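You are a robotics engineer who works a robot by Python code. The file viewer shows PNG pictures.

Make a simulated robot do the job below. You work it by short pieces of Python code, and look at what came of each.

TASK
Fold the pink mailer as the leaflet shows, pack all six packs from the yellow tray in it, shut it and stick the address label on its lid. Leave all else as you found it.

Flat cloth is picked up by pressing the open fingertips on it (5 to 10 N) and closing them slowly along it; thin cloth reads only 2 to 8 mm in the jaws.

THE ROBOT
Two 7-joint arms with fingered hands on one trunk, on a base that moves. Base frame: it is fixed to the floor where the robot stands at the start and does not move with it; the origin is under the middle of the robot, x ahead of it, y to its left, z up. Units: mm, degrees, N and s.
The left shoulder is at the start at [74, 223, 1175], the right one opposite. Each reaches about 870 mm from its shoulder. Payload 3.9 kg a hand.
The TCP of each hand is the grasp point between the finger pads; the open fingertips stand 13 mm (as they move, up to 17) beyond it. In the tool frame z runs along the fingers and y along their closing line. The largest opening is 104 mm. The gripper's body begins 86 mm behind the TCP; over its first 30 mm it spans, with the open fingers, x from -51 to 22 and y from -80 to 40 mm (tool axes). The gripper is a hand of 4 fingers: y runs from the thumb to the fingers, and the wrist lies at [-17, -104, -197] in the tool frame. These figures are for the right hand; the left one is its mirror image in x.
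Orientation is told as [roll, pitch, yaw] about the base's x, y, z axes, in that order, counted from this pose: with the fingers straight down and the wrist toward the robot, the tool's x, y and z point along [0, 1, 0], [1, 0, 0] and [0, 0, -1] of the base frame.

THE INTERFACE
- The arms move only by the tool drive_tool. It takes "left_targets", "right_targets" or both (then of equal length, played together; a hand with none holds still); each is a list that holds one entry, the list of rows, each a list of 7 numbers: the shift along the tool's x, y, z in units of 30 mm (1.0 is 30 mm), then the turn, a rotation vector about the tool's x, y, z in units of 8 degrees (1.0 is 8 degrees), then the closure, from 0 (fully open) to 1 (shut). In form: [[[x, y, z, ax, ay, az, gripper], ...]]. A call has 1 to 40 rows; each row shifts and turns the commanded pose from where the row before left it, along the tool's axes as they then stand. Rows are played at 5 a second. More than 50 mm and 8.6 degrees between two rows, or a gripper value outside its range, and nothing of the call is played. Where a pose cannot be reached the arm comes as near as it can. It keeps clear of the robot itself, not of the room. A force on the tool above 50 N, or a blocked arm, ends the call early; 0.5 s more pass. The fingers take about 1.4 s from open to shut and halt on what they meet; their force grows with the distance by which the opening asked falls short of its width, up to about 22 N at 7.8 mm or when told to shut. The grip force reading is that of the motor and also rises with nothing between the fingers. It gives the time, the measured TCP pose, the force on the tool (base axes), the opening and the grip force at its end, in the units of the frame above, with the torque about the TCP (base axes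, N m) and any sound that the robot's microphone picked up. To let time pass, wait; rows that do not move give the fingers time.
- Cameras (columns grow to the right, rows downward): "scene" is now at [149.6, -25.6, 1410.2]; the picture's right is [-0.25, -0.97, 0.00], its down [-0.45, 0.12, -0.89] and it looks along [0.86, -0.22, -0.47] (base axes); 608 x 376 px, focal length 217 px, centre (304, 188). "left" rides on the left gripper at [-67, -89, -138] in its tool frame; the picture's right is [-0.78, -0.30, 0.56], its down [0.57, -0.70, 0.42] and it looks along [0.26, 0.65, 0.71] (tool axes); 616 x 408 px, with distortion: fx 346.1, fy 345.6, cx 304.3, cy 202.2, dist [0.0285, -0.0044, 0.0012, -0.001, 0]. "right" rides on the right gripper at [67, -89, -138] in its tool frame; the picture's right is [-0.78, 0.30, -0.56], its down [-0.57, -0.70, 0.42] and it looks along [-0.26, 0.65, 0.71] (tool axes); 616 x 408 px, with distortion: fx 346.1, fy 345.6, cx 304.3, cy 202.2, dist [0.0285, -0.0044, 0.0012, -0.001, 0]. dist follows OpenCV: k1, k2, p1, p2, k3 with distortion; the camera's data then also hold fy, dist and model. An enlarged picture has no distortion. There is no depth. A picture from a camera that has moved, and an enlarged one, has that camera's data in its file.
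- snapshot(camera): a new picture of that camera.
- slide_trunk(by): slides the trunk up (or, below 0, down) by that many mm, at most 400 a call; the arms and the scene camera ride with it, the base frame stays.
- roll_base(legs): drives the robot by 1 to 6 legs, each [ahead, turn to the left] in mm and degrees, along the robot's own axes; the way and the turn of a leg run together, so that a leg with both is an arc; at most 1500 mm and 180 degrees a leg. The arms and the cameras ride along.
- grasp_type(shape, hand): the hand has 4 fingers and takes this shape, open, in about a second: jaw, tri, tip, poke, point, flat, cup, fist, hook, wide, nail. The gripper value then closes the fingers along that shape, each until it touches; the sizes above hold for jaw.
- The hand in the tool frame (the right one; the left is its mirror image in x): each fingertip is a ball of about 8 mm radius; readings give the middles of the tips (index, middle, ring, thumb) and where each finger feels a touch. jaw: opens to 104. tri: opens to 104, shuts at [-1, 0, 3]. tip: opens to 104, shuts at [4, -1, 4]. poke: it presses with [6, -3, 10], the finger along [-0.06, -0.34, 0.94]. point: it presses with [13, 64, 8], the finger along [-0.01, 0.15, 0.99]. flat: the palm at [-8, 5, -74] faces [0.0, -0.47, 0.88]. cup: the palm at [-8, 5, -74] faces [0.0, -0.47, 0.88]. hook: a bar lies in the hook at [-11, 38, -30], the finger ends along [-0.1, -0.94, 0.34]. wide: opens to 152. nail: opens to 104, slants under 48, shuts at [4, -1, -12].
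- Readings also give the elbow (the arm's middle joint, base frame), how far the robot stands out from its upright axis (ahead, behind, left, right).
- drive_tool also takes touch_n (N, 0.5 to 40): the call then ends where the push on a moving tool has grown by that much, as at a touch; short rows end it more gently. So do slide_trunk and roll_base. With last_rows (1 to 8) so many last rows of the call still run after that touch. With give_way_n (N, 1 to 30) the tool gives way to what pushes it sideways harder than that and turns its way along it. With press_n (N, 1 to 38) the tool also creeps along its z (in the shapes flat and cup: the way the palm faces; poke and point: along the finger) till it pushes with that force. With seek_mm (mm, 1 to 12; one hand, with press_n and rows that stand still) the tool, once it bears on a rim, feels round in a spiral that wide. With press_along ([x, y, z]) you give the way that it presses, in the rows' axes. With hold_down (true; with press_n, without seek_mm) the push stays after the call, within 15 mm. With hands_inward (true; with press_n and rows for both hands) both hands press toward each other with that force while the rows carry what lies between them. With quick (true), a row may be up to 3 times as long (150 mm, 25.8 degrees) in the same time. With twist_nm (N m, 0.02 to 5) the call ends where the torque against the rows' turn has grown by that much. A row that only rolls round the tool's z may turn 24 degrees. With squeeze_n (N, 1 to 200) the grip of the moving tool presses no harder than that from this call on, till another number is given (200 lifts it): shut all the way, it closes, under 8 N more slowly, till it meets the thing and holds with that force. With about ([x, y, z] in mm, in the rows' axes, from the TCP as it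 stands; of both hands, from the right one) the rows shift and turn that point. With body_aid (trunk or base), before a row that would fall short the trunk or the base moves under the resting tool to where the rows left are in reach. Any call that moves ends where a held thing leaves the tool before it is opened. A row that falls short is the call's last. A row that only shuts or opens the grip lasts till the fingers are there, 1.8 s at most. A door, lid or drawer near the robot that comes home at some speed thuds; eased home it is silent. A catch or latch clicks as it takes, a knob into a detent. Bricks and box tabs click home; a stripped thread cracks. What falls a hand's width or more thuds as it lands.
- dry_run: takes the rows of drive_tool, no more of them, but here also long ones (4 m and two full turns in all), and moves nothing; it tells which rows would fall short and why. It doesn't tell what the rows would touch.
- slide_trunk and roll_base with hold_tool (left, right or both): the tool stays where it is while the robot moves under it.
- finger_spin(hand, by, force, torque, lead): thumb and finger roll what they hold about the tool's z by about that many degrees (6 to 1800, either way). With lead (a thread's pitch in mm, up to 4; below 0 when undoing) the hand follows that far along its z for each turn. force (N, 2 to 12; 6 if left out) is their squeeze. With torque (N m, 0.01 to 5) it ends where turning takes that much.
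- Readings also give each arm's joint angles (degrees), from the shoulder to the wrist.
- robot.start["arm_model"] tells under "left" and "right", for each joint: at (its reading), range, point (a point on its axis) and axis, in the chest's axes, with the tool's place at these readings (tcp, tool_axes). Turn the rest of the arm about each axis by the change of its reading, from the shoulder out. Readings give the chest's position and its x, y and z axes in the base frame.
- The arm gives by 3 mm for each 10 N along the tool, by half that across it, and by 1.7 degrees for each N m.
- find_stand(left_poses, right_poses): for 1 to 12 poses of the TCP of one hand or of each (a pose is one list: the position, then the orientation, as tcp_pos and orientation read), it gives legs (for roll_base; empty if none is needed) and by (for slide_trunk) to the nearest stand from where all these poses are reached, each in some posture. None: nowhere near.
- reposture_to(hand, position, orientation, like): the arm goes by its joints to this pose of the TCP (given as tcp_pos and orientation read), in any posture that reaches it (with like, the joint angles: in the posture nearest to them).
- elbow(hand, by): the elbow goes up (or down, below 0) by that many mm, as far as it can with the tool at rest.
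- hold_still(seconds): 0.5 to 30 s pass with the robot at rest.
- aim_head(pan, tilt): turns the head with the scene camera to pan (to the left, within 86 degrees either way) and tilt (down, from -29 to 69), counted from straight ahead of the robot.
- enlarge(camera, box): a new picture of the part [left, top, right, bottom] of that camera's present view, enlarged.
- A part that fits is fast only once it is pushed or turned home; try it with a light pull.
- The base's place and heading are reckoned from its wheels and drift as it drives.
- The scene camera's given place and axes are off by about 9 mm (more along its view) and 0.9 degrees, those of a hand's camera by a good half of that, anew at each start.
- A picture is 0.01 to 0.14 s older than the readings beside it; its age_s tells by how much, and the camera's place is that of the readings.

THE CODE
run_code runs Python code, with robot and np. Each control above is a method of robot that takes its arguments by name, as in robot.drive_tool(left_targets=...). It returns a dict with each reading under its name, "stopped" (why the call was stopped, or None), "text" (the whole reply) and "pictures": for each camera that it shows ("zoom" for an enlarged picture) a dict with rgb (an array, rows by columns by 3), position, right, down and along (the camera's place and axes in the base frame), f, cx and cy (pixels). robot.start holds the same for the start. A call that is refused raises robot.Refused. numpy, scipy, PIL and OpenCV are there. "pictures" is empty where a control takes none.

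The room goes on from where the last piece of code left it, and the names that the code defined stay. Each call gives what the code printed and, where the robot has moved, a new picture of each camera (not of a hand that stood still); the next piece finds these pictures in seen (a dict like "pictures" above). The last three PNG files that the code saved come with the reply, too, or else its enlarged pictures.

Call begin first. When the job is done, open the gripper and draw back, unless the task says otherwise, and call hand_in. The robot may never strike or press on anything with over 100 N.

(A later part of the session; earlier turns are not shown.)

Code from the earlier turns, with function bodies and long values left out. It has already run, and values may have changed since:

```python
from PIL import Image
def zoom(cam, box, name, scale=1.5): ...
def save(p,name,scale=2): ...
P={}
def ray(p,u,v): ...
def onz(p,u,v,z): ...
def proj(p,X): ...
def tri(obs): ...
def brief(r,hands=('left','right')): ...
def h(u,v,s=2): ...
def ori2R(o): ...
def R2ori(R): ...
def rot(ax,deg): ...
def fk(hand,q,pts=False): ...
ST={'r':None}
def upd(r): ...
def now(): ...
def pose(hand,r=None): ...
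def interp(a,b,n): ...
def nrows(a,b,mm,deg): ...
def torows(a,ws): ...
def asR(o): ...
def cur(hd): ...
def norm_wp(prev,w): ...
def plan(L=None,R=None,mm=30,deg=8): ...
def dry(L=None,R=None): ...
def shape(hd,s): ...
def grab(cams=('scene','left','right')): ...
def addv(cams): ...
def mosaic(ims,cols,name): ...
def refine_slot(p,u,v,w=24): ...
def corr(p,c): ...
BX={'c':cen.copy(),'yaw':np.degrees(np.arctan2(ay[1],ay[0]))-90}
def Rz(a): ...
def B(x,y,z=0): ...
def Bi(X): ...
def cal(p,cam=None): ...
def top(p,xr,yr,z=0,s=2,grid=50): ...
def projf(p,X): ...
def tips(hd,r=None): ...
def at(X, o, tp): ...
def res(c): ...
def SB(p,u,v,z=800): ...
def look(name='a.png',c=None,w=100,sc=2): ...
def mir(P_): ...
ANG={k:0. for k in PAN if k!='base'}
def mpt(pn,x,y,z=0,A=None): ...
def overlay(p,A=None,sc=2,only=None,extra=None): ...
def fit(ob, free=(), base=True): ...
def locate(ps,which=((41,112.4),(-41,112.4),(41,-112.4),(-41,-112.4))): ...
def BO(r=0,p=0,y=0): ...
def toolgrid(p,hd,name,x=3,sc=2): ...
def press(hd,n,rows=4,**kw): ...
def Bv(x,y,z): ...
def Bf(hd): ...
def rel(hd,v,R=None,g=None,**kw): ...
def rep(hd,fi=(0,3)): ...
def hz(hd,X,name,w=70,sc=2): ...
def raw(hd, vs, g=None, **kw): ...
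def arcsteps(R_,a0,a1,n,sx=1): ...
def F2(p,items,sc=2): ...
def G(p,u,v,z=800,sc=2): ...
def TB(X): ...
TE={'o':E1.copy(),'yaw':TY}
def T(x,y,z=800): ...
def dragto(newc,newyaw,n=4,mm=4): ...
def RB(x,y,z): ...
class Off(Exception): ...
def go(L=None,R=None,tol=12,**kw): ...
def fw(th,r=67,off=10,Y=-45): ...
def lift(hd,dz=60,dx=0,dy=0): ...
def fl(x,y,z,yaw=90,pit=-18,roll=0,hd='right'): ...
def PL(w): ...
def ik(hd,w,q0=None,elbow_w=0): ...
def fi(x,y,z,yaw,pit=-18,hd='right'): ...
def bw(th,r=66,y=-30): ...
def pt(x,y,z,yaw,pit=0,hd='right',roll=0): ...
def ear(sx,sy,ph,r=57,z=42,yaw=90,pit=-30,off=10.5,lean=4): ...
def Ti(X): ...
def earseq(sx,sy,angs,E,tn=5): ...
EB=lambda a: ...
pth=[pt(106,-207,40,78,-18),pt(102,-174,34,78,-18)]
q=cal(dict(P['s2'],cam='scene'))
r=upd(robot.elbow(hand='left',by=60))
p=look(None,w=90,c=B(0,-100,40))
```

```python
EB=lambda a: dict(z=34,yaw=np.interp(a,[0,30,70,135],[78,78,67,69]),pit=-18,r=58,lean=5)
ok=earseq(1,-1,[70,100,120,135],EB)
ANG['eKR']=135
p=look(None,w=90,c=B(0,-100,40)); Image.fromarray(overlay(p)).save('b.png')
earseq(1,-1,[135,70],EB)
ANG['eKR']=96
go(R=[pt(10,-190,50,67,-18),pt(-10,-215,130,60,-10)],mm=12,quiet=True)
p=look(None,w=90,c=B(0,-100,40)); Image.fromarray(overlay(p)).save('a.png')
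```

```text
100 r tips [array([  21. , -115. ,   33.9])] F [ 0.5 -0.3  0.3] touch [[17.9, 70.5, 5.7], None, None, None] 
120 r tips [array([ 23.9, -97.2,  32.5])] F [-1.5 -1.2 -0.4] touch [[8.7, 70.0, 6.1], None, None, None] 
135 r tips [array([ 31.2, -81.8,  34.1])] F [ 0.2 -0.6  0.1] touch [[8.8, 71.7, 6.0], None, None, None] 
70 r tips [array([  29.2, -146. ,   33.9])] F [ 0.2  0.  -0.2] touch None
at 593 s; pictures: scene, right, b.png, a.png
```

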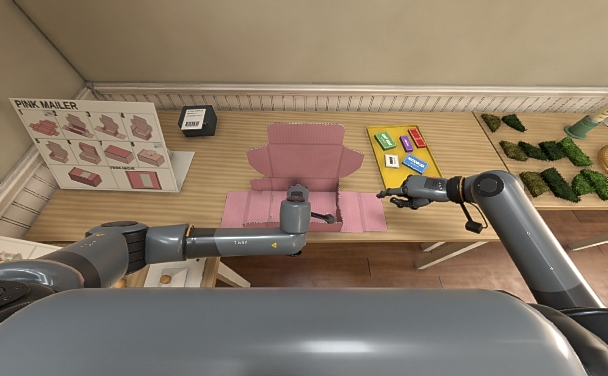

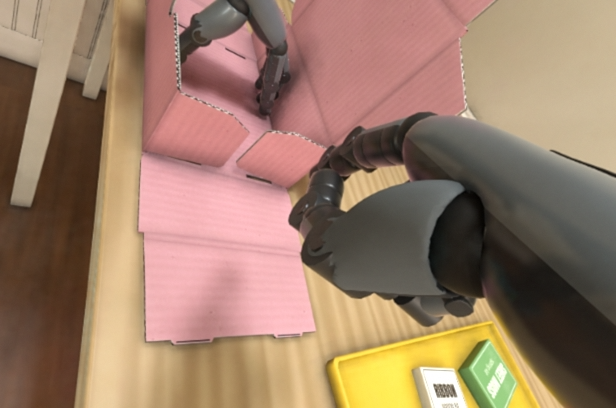

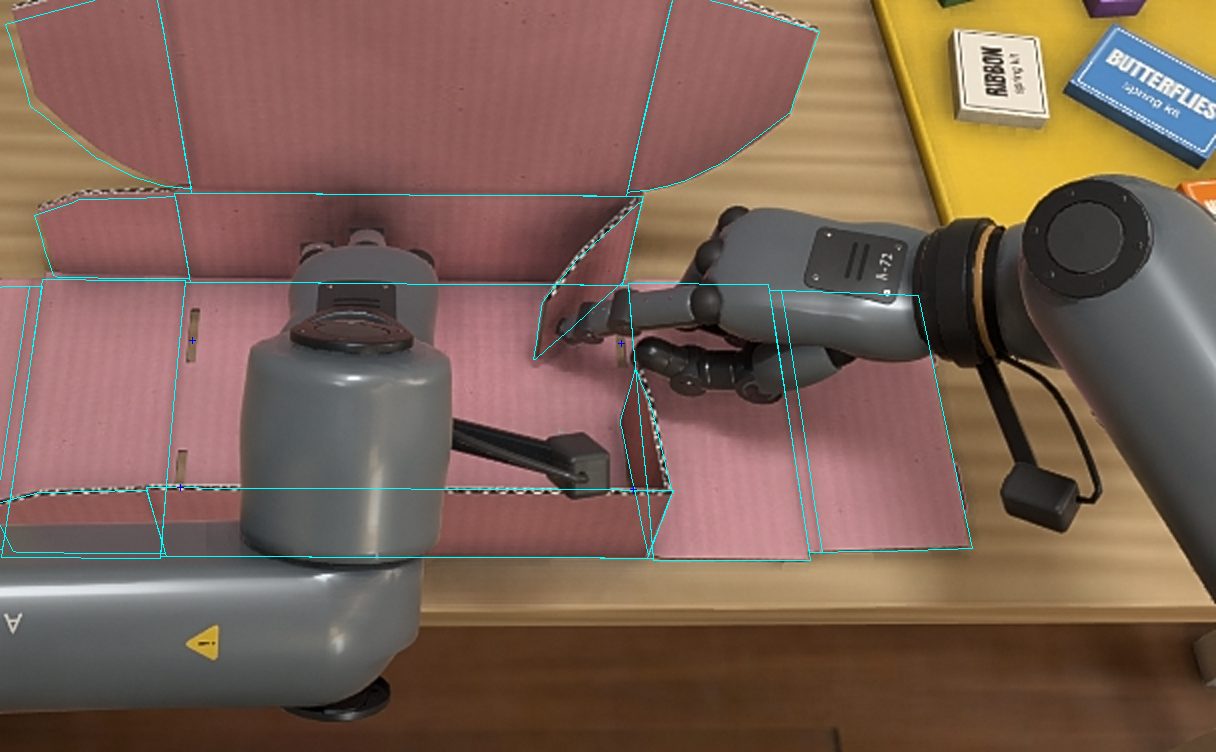

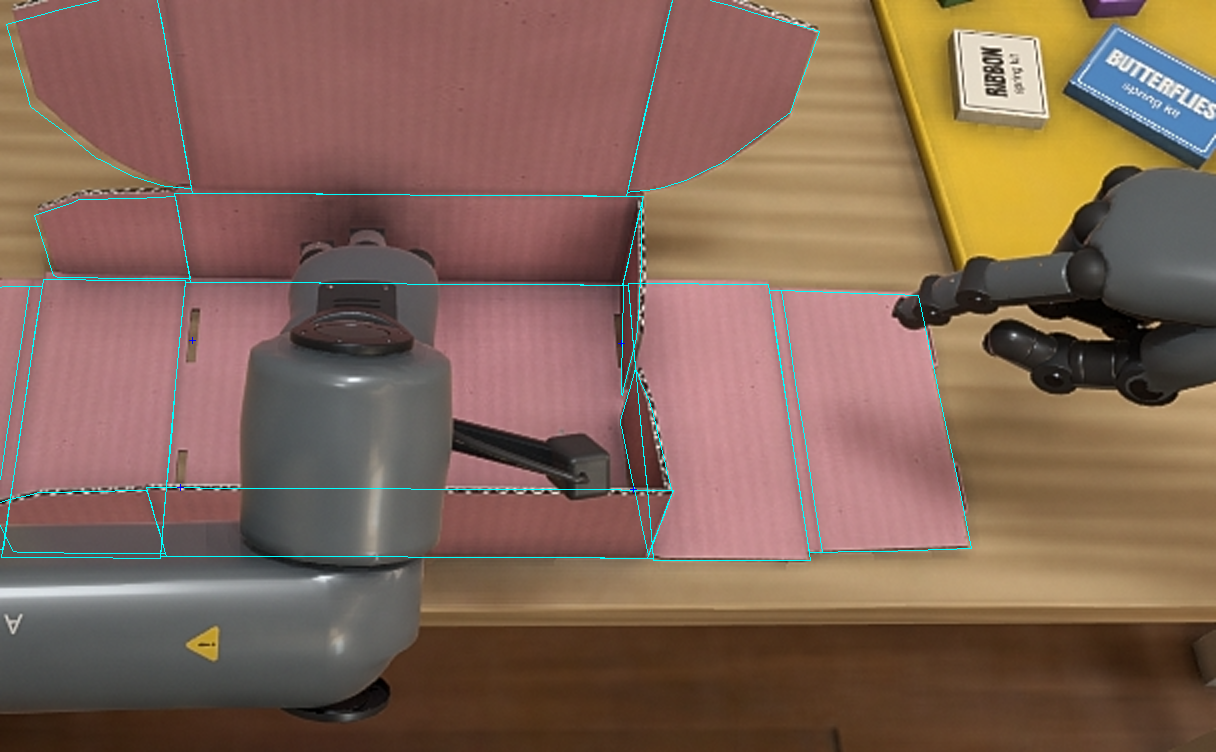

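```python
pz=look('b.png',w=70,c=B(120,480,130))
s1=cal(dict(P['s1'],cam='scene')); s=cal(grab(('scene',))['scene'])
print('leaflet top right',Bi(tri([(s1,233.5,107),(s,153,102)])[0]),'bottom right',Bi(onz(s,177,191,803)))
lift('left',25,dx=-4); go(L=(None,None,0.5),quiet=True)
go(L=[(B(-10,15,115),BO(0,0,0),0.5),(B(-30,110,130),BO(0,0,-30),0.5),(B(-60,230,130),BO(0,-5,-60),0.5)],mm=15,deg=5,quiet=True)
shape('left','point'); shape('right','jaw')
dry(R=[(B(-20,-130,140),BO(0,0,30),0.4),(B(-10,-15,110),BO(0,0,0),0.4),(B(-10,-15,15),BO(0,0,0),0.4)])
print(ST['r']['left_elbow'])
```

```text
leaflet top right [214.2 435.5 269. ] bottom right [ 75.5 456.7   1. ]
  off left [-1.2  3.  -9. ] 1.6
every row is in reach
right fingertips at the last pose, as now bent (base frame): [[1018.0, 145.0, 815.0], [1007.0, 123.0, 813.0], [1007.0, 100.0, 816.0], [904.0, 146.0, 815.0]]
[726.1, 710.2, 1340.2]
at 605 s; pictures: scene, left, b.png
```

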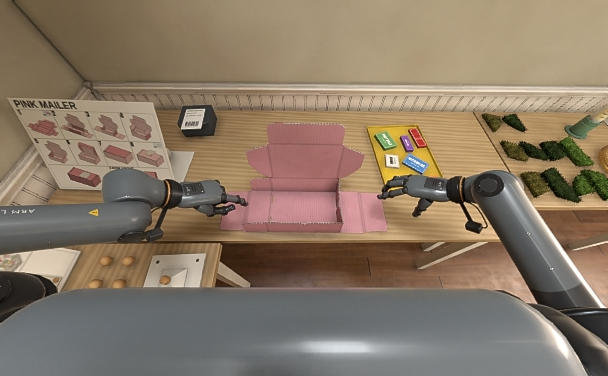

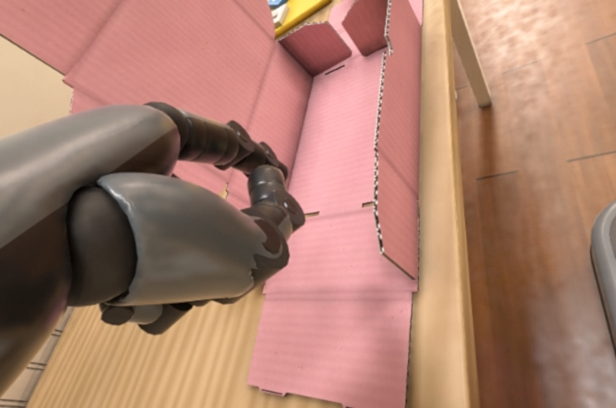

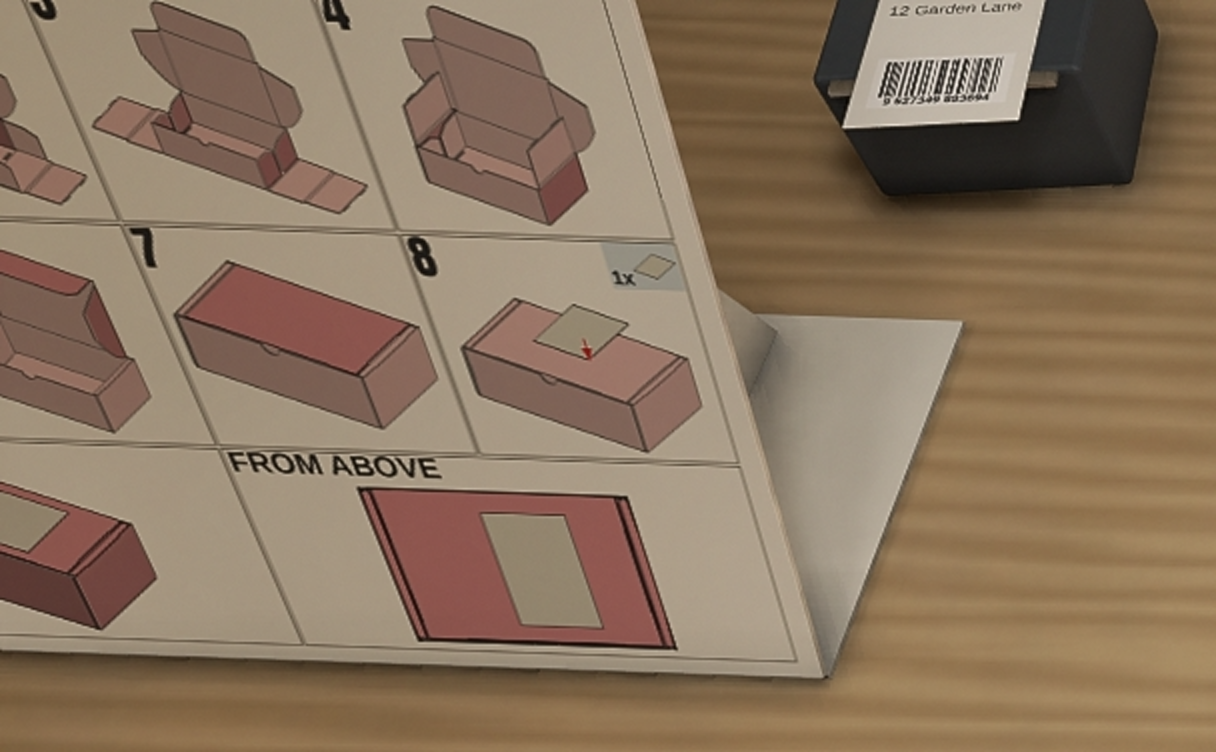

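```python
go(R=[(B(-20,-130,140),BO(0,0,30),0.4),(B(-5,-15,112),BO(0,0,0),0.4)],mm=15,deg=5,quiet=True)
go(R=(B(0,-15,24),BO(0,0,0),0.4),mm=10,quiet=True,touch_n=4)
go(R=(B(-3,-15,22),BO(0,0,0),0.0),pad=3,quiet=True); rep('right',(0,1,2,3))
go(R=(B(-10,-15,17),BO(0,-1,0)),mm=2,quiet=True); rep('right',(0,1,2,3))
go(R=(B(-10,-15,0),),mm=1.5,touch_n=3,quiet=True)
press('right',18,rows=6,hold_down=True); rep('right',(0,1,2,3))
EL=dict(z=32,yaw=70,pit=-18,r=58,lean=2)
pth=[pt(-105,205,110,-65,-15,'left'),pt(-103,175,32,-70,-18,'left')]
dry(L=pth+[ear(-1,1,a,**EL) for a in (0,30,60,90,135)])
p=look(None,w=115,c=B(20,0,60)); Image.fromarray(overlay(p)).save('a.png')
```

```text
off right [-2.2  2.5 -0.8] 0.4
r tips [array([55. , -4.1, 19.3]), array([ 56.3, -27.3,  18. ]), array([ 56.2, -51.8,  22.1]), array([-63.3, -15.4,  22. ])] F [0.6 0.6 0.8] touch None 
r tips [array([47.5, -3.1, 13.7]), array([ 49.4, -26.2,  12.5]), array([ 50.5, -50.2,  16.9]), array([-70.3, -15.7,  14.6])] F [0.1 0.8 0.9] touch [None, None, None, [3.7, -69.9, 6.0]] 
R [958.2 139.2 811.7] [-0.1 -2.4 -6.3] F [-3.9 -1.  19.4] w 103.3 ff 0.1 elb [ 560.7  -57.5 1000.6]
  > right_touch: [-, [-10.5, 62.7, 12.4], -, [-0.3, -60.8, 6.9]]
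r tips [array([47.9, -2.7,  8.9]), array([ 50.9, -25.9,   8.3]), array([ 50.6, -49.8,  12.3]), array([-70.6, -15.2,   5.7])] F [-3.8 -1.4 19.4] touch [None, [-10.5, 62.7, 12.4], None, [-0.3, -60.8, 6.9]] 
every row is in reach
left fingertips at the last pose, as now bent (base frame): [[951.0, 238.0, 833.0], [955.0, 325.0, 864.0], [972.0, 334.0, 868.0], [937.0, 275.0, 847.0]]
at 621 s; pictures: scene, right, a.png
```

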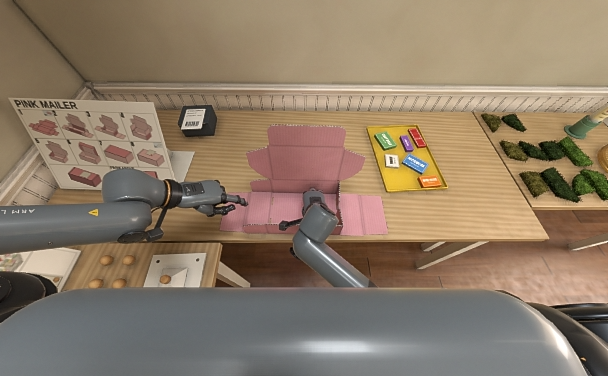

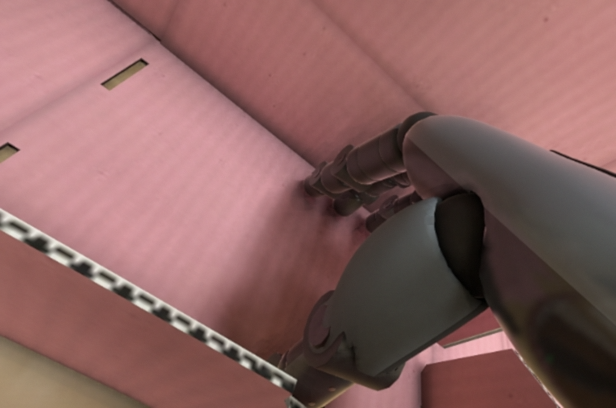

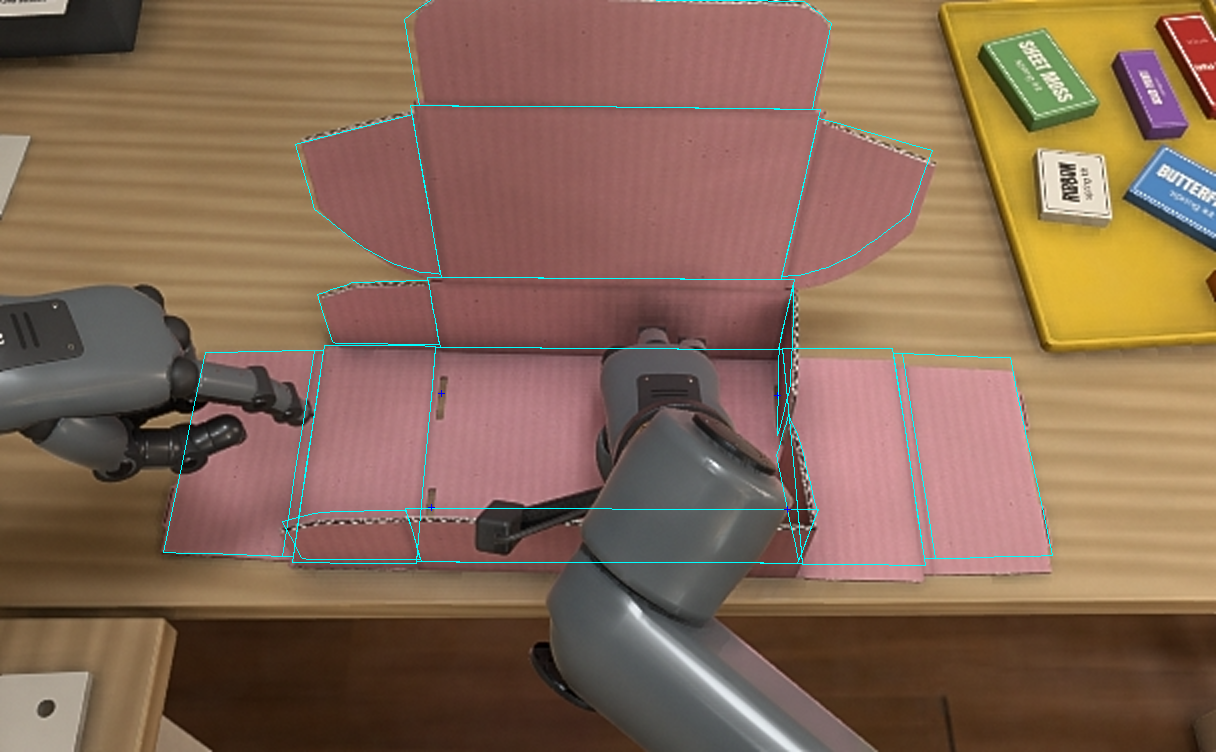

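```python
fit(F2(p,[((442,397),'base',(41,112.4)),((163,552),'iL',(-71,275)),((1051,571),'iR',(-71,-275)),((1010,371),'iR',(71,-275)),((205,353),'iL',(71,275)),((406,518),'F',(-152,116)),((429,281),'K',(152,116)),((413,105),'lid',(302.5,107.5)),((824,111),'lid',(302.5,-107.5))]),free=['F','K','lid']); print(BX)
EL=dict(z=30,yaw=70,pit=-18,r=58,lean=0)
go(L=[pt(-105,205,110,-65,-15,'left'),pt(-100,175,30,-70,-18,'left')],mm=12,deg=5,quiet=True); print(ST['r']['left_elbow'])
ok=earseq(-1,1,[0,20,45,70,100],EL,tn=4)
ANG['eFL']=100
p=look(None,w=90,c=B(0,80,40)); Image.fromarray(overlay(p)).save('a.png')
```

```text
fit: shift [-5.1  0.5 -0.9] {'F': 91.1, 'K': 84.5, 'lid': 1.2} res [-0.1  0.1 -1.1  0.5  1.  -0.7  1.9 -0.9  0.7  0.2 -2.1 -0.2  0.1  0.   0.3 -0.6 -0.2  0.7]
{'c': array([964.2, 153.3, 802. ]), 'yaw': np.float64(-7.263899525010605)}
  off left [ 2.5 -2.2 -1.1] 0.3
[742.8, 709.4, 1255.3]
20 l tips [array([-67.7, 176.9,  30.3])] F [-2.1  0.3 -0.1] touch [[-9.3, 70.4, 6.2], None, None, None] 
45 l tips [array([-44.5, 165.3,  29.9])] F [-1.2  0.9  0.4] touch [[-9.1, 70.3, 5.5], None, None, None] 
70 l tips [array([-25. , 144.4,  30.6])] F [-0.7  1.2 -1.1] touch [[-9.7, 71.2, 5.8], None, None, None] 
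100 l tips [array([-16.4, 116.3,  29.2])] F [-0.4  0.2  1. ] touch [[-18.2, 69.8, 6.2], None, None, None]
at 639 s; pictures: scene, right, left, a.png
```

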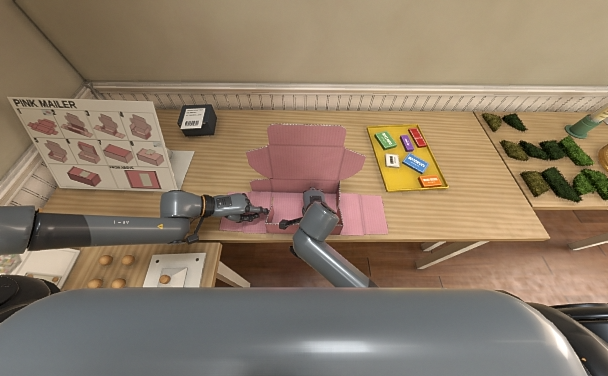

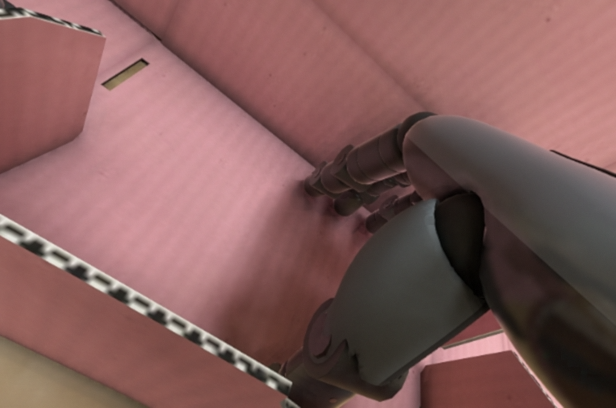

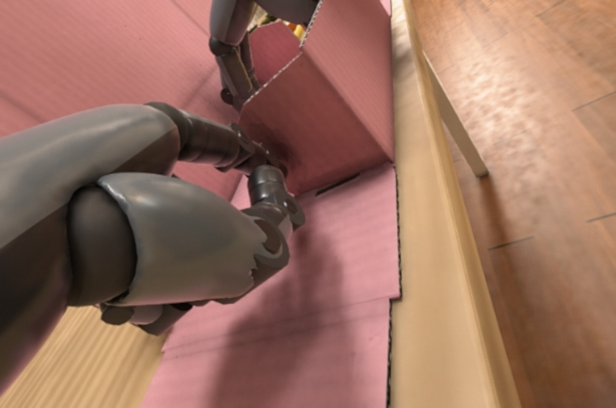

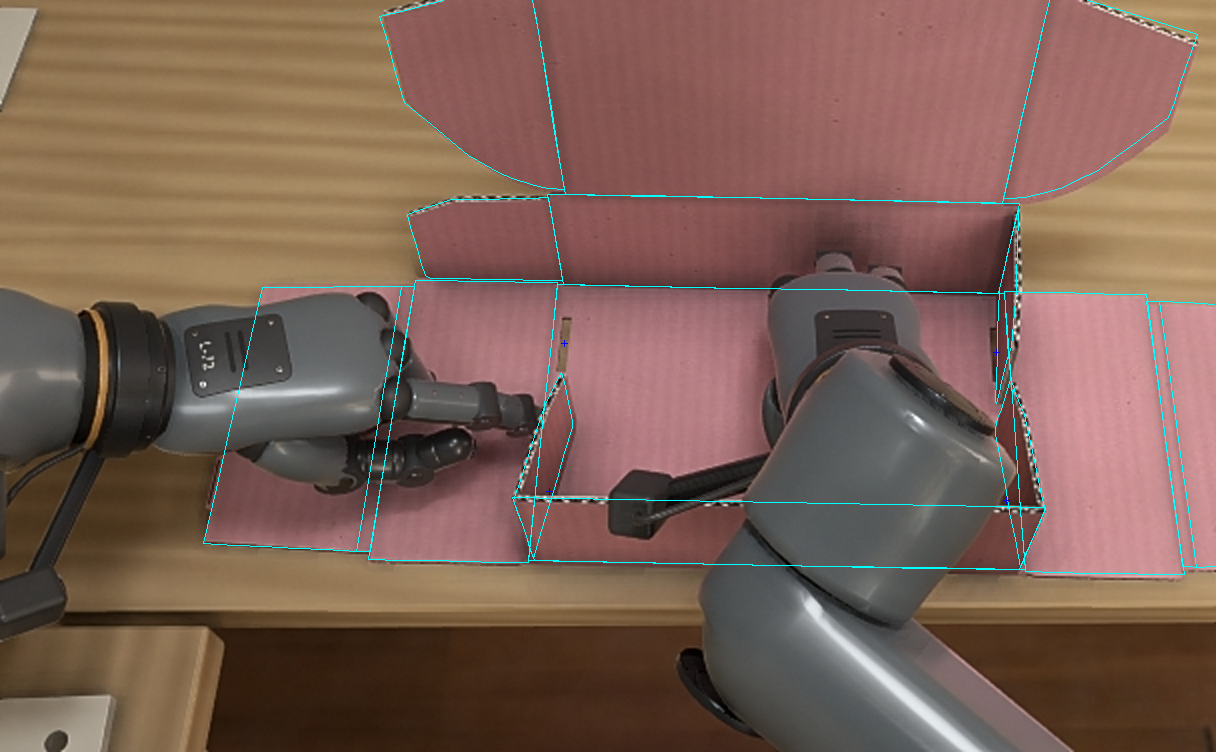

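```python
ok=earseq(-1,1,[100,120,134],EL,tn=4)
earseq(-1,1,[134,70],EL)
ANG['eFL']=96
go(L=[pt(-25,190,45,-70,-18,'left')],mm=12,quiet=True)
lift('right',18)
go(R=(B(2,-15,20),BO(0,-1,0)),mm=3,quiet=True); rep('right',(0,1,2,3))
go(R=(B(3,-15,0),),mm=1.5,touch_n=3,quiet=True)
press('right',18,rows=6,hold_down=True); rep('right',(0,1,2,3))
EK=lambda a: dict(z=32,yaw=np.interp(a,[0,30,70,135],[68,70,67,69]),pit=-16,r=58,lean=5)
pth=[pt(40,210,45,-68,-16,'left'),pt(106,207,40,-68,-16,'left'),pt(104,174,32,-68,-16,'left')]
dry(L=pth+[ear(1,1,a,**EK(a)) for a in (0,30,60,90,135)])
p=look(None,w=115,c=B(20,60,60)); Image.fromarray(overlay(p)).save('a.png')
```

```text
120 l tips [array([-21.2,  93.9,  28.7])] F [0.4 0.2 0.1] touch [[-17.9, 70.1, 6.0], None, None, None] 
134 l tips [array([-28.4,  86. ,  29.1])] F [-0.4  1.3 -0.3] touch [[-17.4, 67.6, 5.8], None, None, None] 
70 l tips [array([-27.5, 146.1,  29.6])] F [-0.1 -0.3 -0.2] touch None 
  off left [ 0.9 -0.9 -2.9] 0.3
  off right [ -0.7   0.8 -10. ] 0.6
r tips [array([59.1, -4.4, 19. ]), array([ 61.6, -27.4,  17.5]), array([ 62. , -51.5,  22.3]), array([-57.7, -17.6,  19.2])] F [-0.2 -0.2 -0.1] touch None 
R [966.6 138.1 812.2] [-0.1 -2.2 -7.2] F [-2.7 -1.2 17.9] w 95.4 ff 0.0 elb [ 563.6  -53.7 1002.1]
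  > right_touch: [-, [-11.0, 62.8, 12.4], -, [-0.1, -61.6, 7.3]]
r tips [array([61.8, -2.7,  9.2]), array([ 64.2, -26.1,  10. ]), array([ 64.4, -49.8,  12.6]), array([-56.2, -14.8,   7.1])] F [-2.5 -1.5 17.9] touch [None, [-11.0, 62.8, 12.4], None, [-0.1, -61.6, 7.3]] 
every row is in reach
left fingertips at the last pose, as now bent (base frame): [[1004.0, 231.0, 834.0], [1008.0, 317.0, 868.0], [1026.0, 326.0, 872.0], [990.0, 268.0, 850.0]]
at 657 s; pictures: scene, right, left, a.png
```

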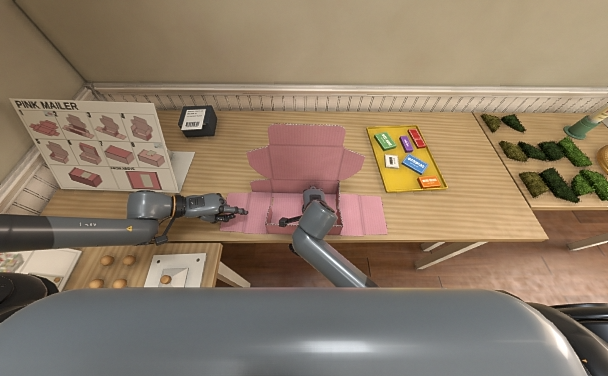

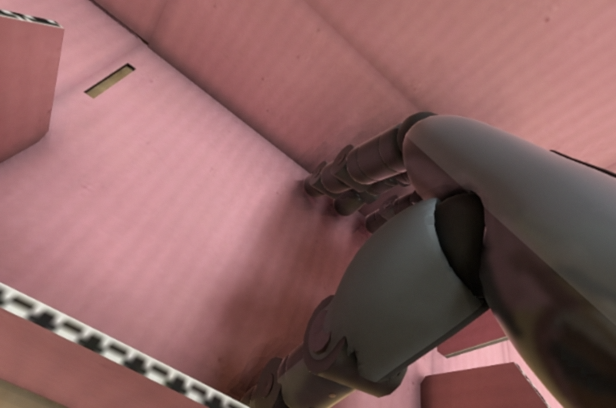

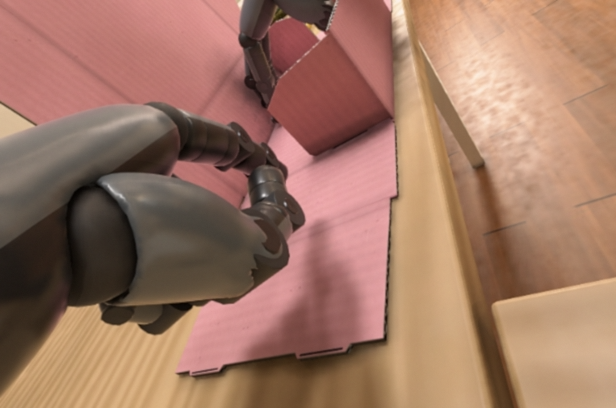

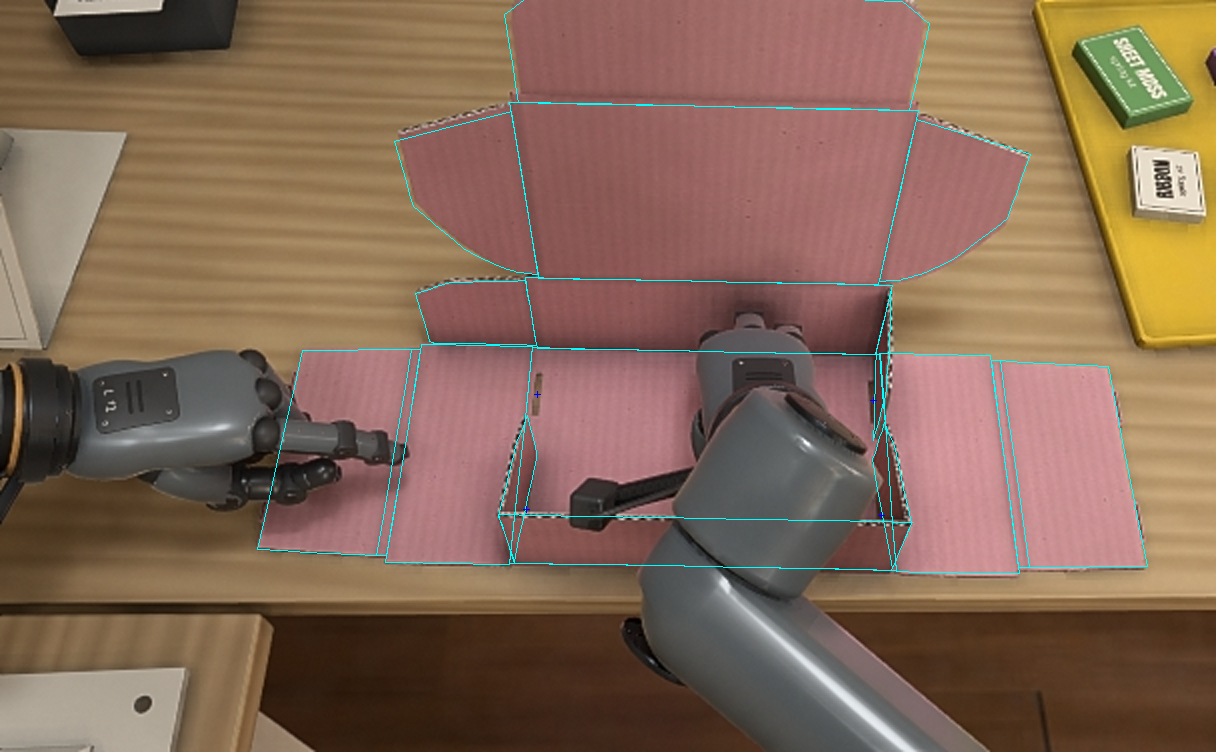

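```python
r=go(L=pth,mm=10,quiet=True,touch_n=3); rep('left',(0,))
p=look('b.png',w=115,c=B(20,200,60))
if not r['stopped']:
    ok=earseq(1,1,[-5,20,45,70,100,120,134],EK,tn=4)
    if ok: earseq(1,1,[134,70],EK); go(L=[pt(10,190,50,-67,-16,'left'),pt(-10,200,130,-60,-10,'left')],mm=12,quiet=True)
ANG['eKL']=96
p=look(None,w=115,c=B(20,0,60)); Image.fromarray(overlay(p)).save('a.png')
```

```text
l tips [array([104.2, 174.1,  31.7])] F [0.8 0.2 0. ] touch None 
20 l tips [array([ 68.1, 175.4,  31.2])] F [ 0.8  0.7 -0.6] touch [[-21.1, 60.9, -18.7], None, None, None] 
45 l tips [array([ 44.6, 166. ,  31.2])] F [ 0.6  0.8 -0.1] touch [[-18.2, 68.9, -2.0], None, None, None] 
70 l tips [array([ 29.6, 145.3,  32.4])] F [-0.1  1.2 -0.4] touch [[-18.3, 69.0, 6.2], None, None, None] 
100 l tips [array([ 18.3, 117. ,  32.2])] F [ 0.3 -0.1 -1.1] touch [[-17.9, 67.8, 5.9], None, None, None] 
120 l tips [array([23.5, 98.8, 32.2])] F [-0.3  0.4 -0.8] touch [[-8.9, 69.4, 6.3], None, None, None] 
134 l tips [array([31.3, 81.5, 29.8])] F [-0.7  0.6 -0.4] touch [[-9.1, 71.2, 4.8], None, None, None] 
70 l tips [array([ 27.2, 145.9,  32.8])] F [-0.   0.8  0.2] touch None
at 692 s; pictures: scene, left, b.png, a.png
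```

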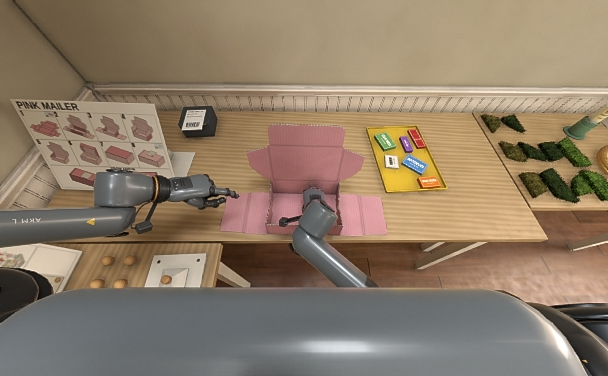

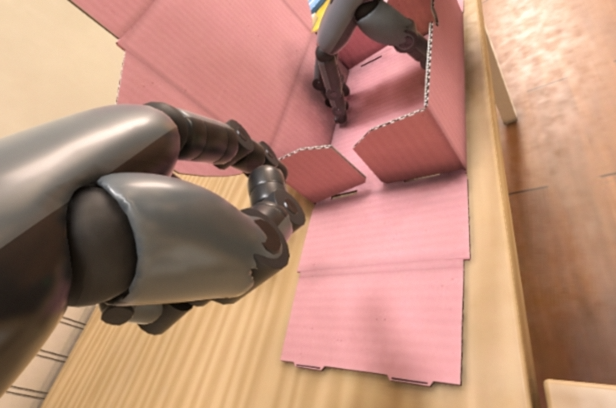

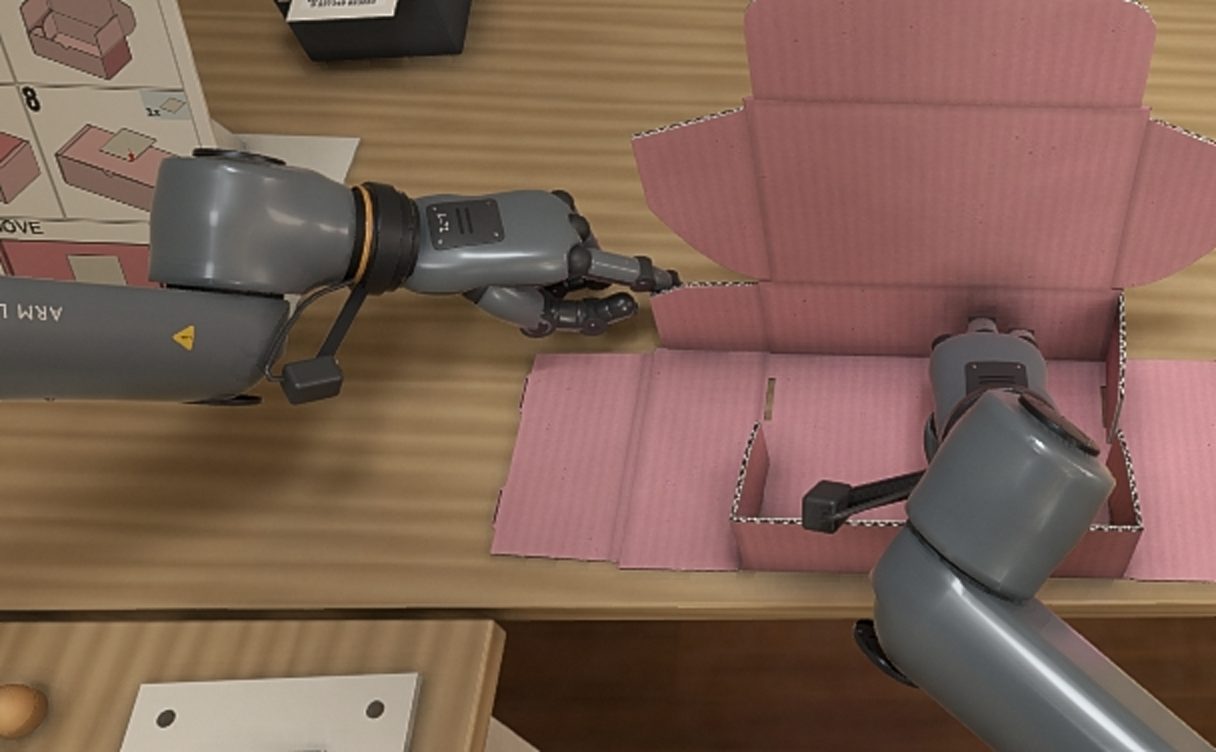

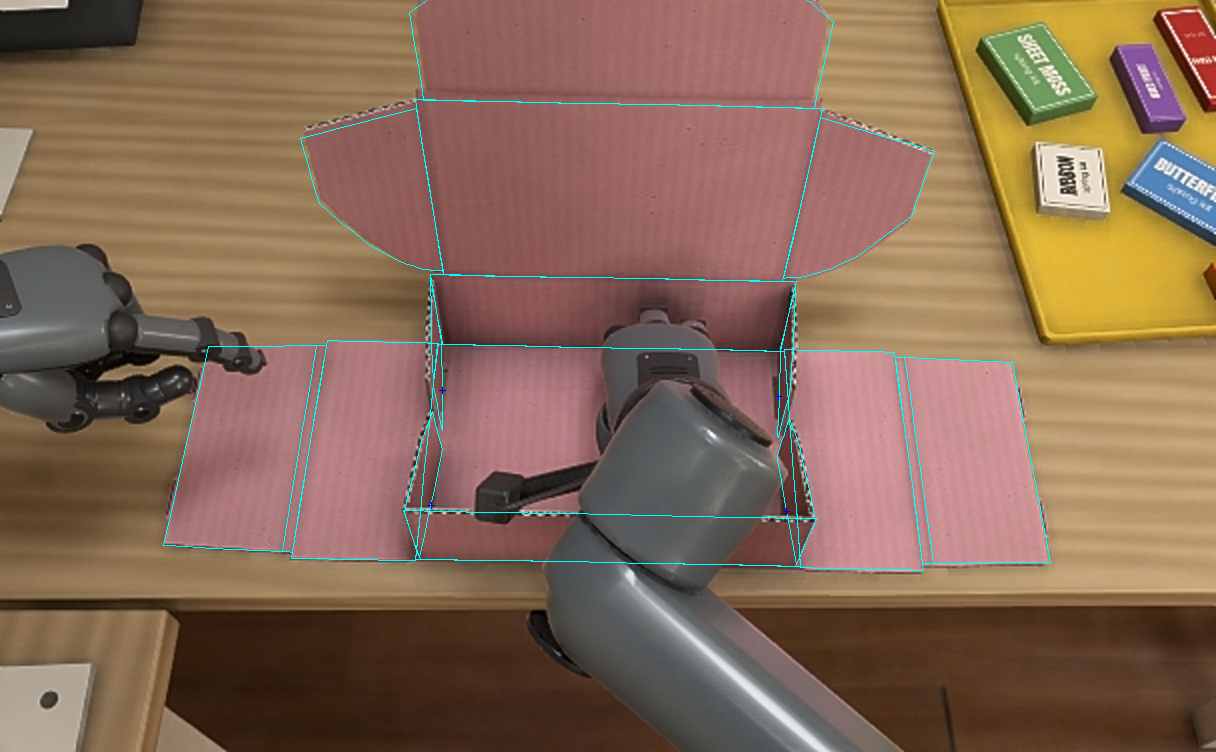

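```python
print('box',Ti(BX['c']))
lift('right',25); go(R=(None,None,0.5),quiet=True)
go(R=[(B(-10,-10,112),BO(0,0,0),0.5)],mm=15,deg=5,quiet=True)
r=upd(robot.slide_trunk(by=40)); 
go(R=[(B(-20,-10,112),BO(0,0,0),0.5)],mm=15,deg=5,quiet=True,tol=30)
r=upd(robot.roll_base(legs=[[-45,0]])); print(r['robot x, y, heading'])
go(R=[(B(-77,0,102),BO(0,0,0),0.55)],mm=15,deg=5,quiet=True)
p=look(None,w=115,c=B(20,0,60)); Image.fromarray(overlay(p)).save('a.png')
```

```text
box [94.8 17.8  2. ]
  off right [-2.1 -0.4 -9.4] 0.5
[497.9, 228.9, -6.6]
at 702 s; pictures: scene, right, left, a.png
```

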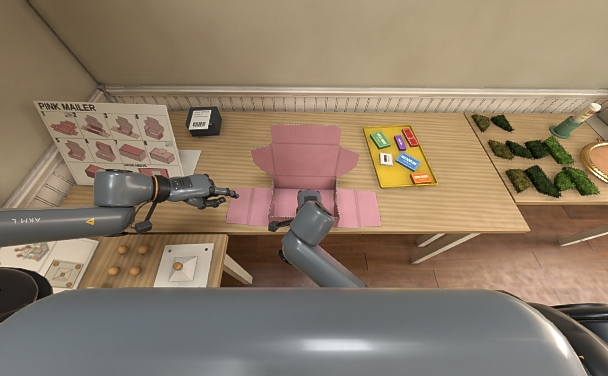

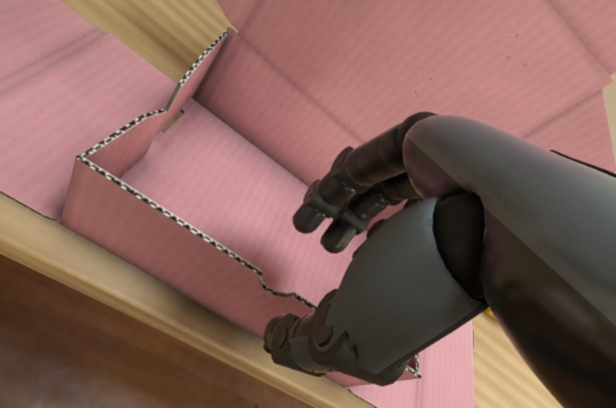

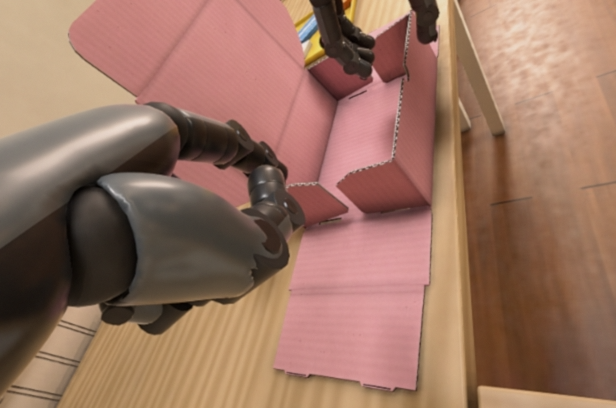

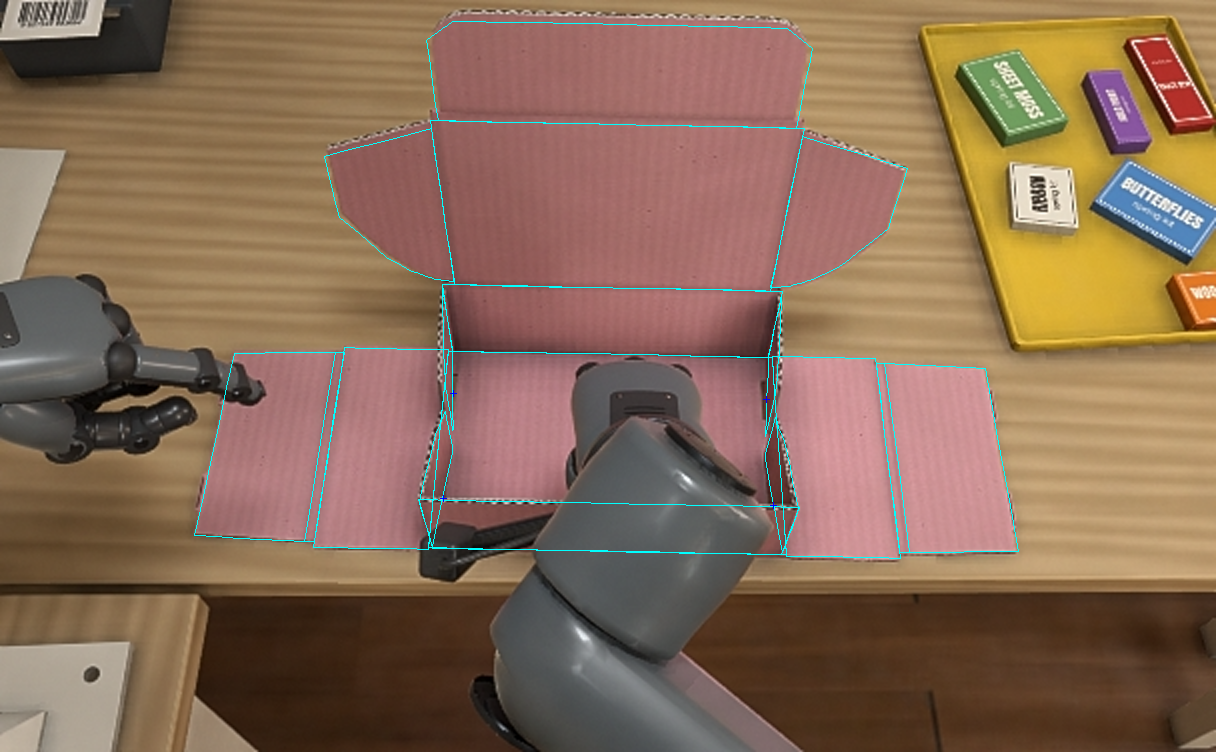

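```python
go(R=(B(-77,0,48),BO(0,0,9),0.6),mm=8,touch_n=4,quiet=True)
go(R=(None,None,0.85),pad=2,quiet=True); go(R=(None,None,1.0),pad=4,squeeze_n=15,quiet=True); rep('right',(0,1,3))
go(R=(B(-77,0,51),),quiet=True)
BX['c']=T(44,-22,802); BX['yaw']=TE['yaw']
go(R=(B(-77,0,51),BO(0,0,9)),mm=4,deg=2,touch_n=8,quiet=True); rep('right',(0,1,3))
p=look(None,w=115,c=B(20,0,60)); Image.fromarray(overlay(p)).save('a.png')
```

```text
r tips [array([-71.5,   9.3,  44.5]), array([-70.8,  -9.9,  44.8]), array([-85.6,  -0.9,  45. ])] F [ 0.  -0.3 -0.2] touch [[7.9, 3.8, 3.7], [-10.1, 1.0, 3.5], [-28.7, -1.6, -0.7], [-1.0, -0.3, 2.2]] 
r tips [array([-69.7,   6.8,  47.6]), array([-68.4, -12.5,  49.9]), array([-83.4,  -3.7,  50.2])] F [ 0.3 -0.3 -0.5] touch [[8.5, 4.1, 2.8], [-10.2, 1.1, 2.8], [-28.5, -1.6, 0.0], [0.1, 0.7, 2.0]]
at 713 s; pictures: scene, right, a.png
```

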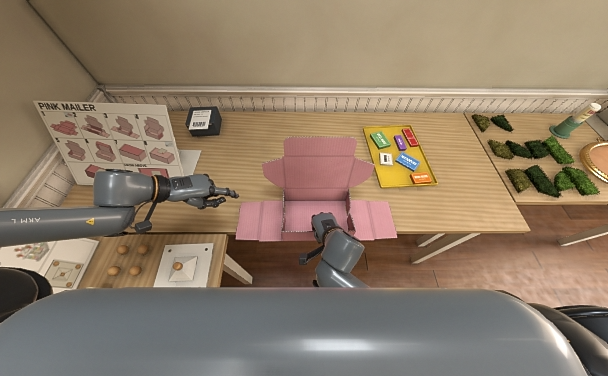

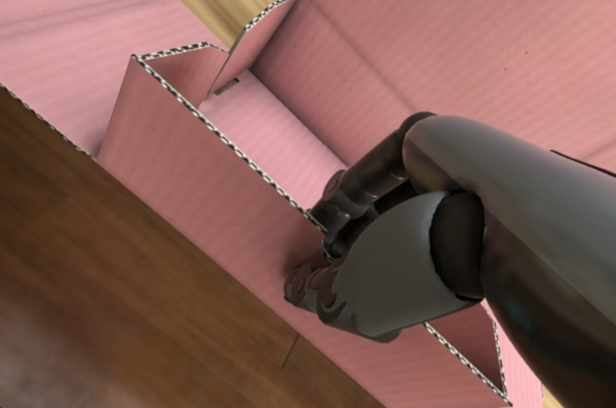

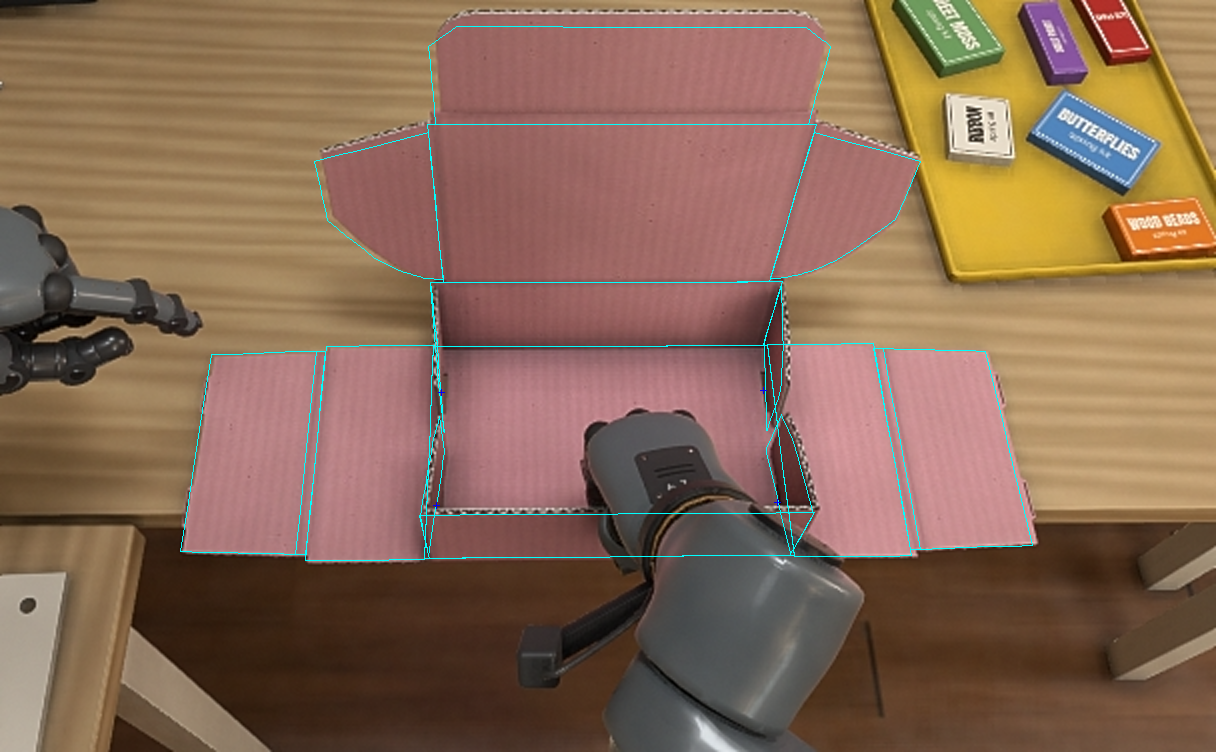

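```python
go(R=(B(-77,0,48),),mm=2,quiet=True)
go(R=(None,None,0.55),pad=2,quiet=True,squeeze_n=200)
go(R=[(B(-77,0,104),None),(B(-70,-120,115),BO(0,0,10)),(B(-90,-220,100),BO(0,-10,10))],mm=15,deg=5,quiet=True)
shape('right','flat'); shape('left','jaw')
go(L=[(B(-10,150,135),BO(0,0,-45),0.4),(B(8,45,115),BO(0,0,-30),0.4)],mm=15,deg=5,quiet=True)
p=look(None,w=115,c=B(20,0,60)); Image.fromarray(overlay(p)).save('a.png')
dry(R=[fl(-100,-190,40,5),fl(-92,-190,-16,5),fl(-60,-190,-16,5),fl(-60,-190,30,5),fl(20,-205,40,5),fl(40,-190,60,5)]);
print(ST['r']['left_elbow'])
```

```text
every row is in reach
right fingertips at the last pose, as now bent (base frame): [[921.0, -48.0, 865.0], [932.0, -76.0, 863.0], [921.0, -104.0, 864.0], [876.0, -24.0, 874.0]]
[802.5, 576.2, 1168.8]
at 727 s; pictures: scene, right, left, a.png
```

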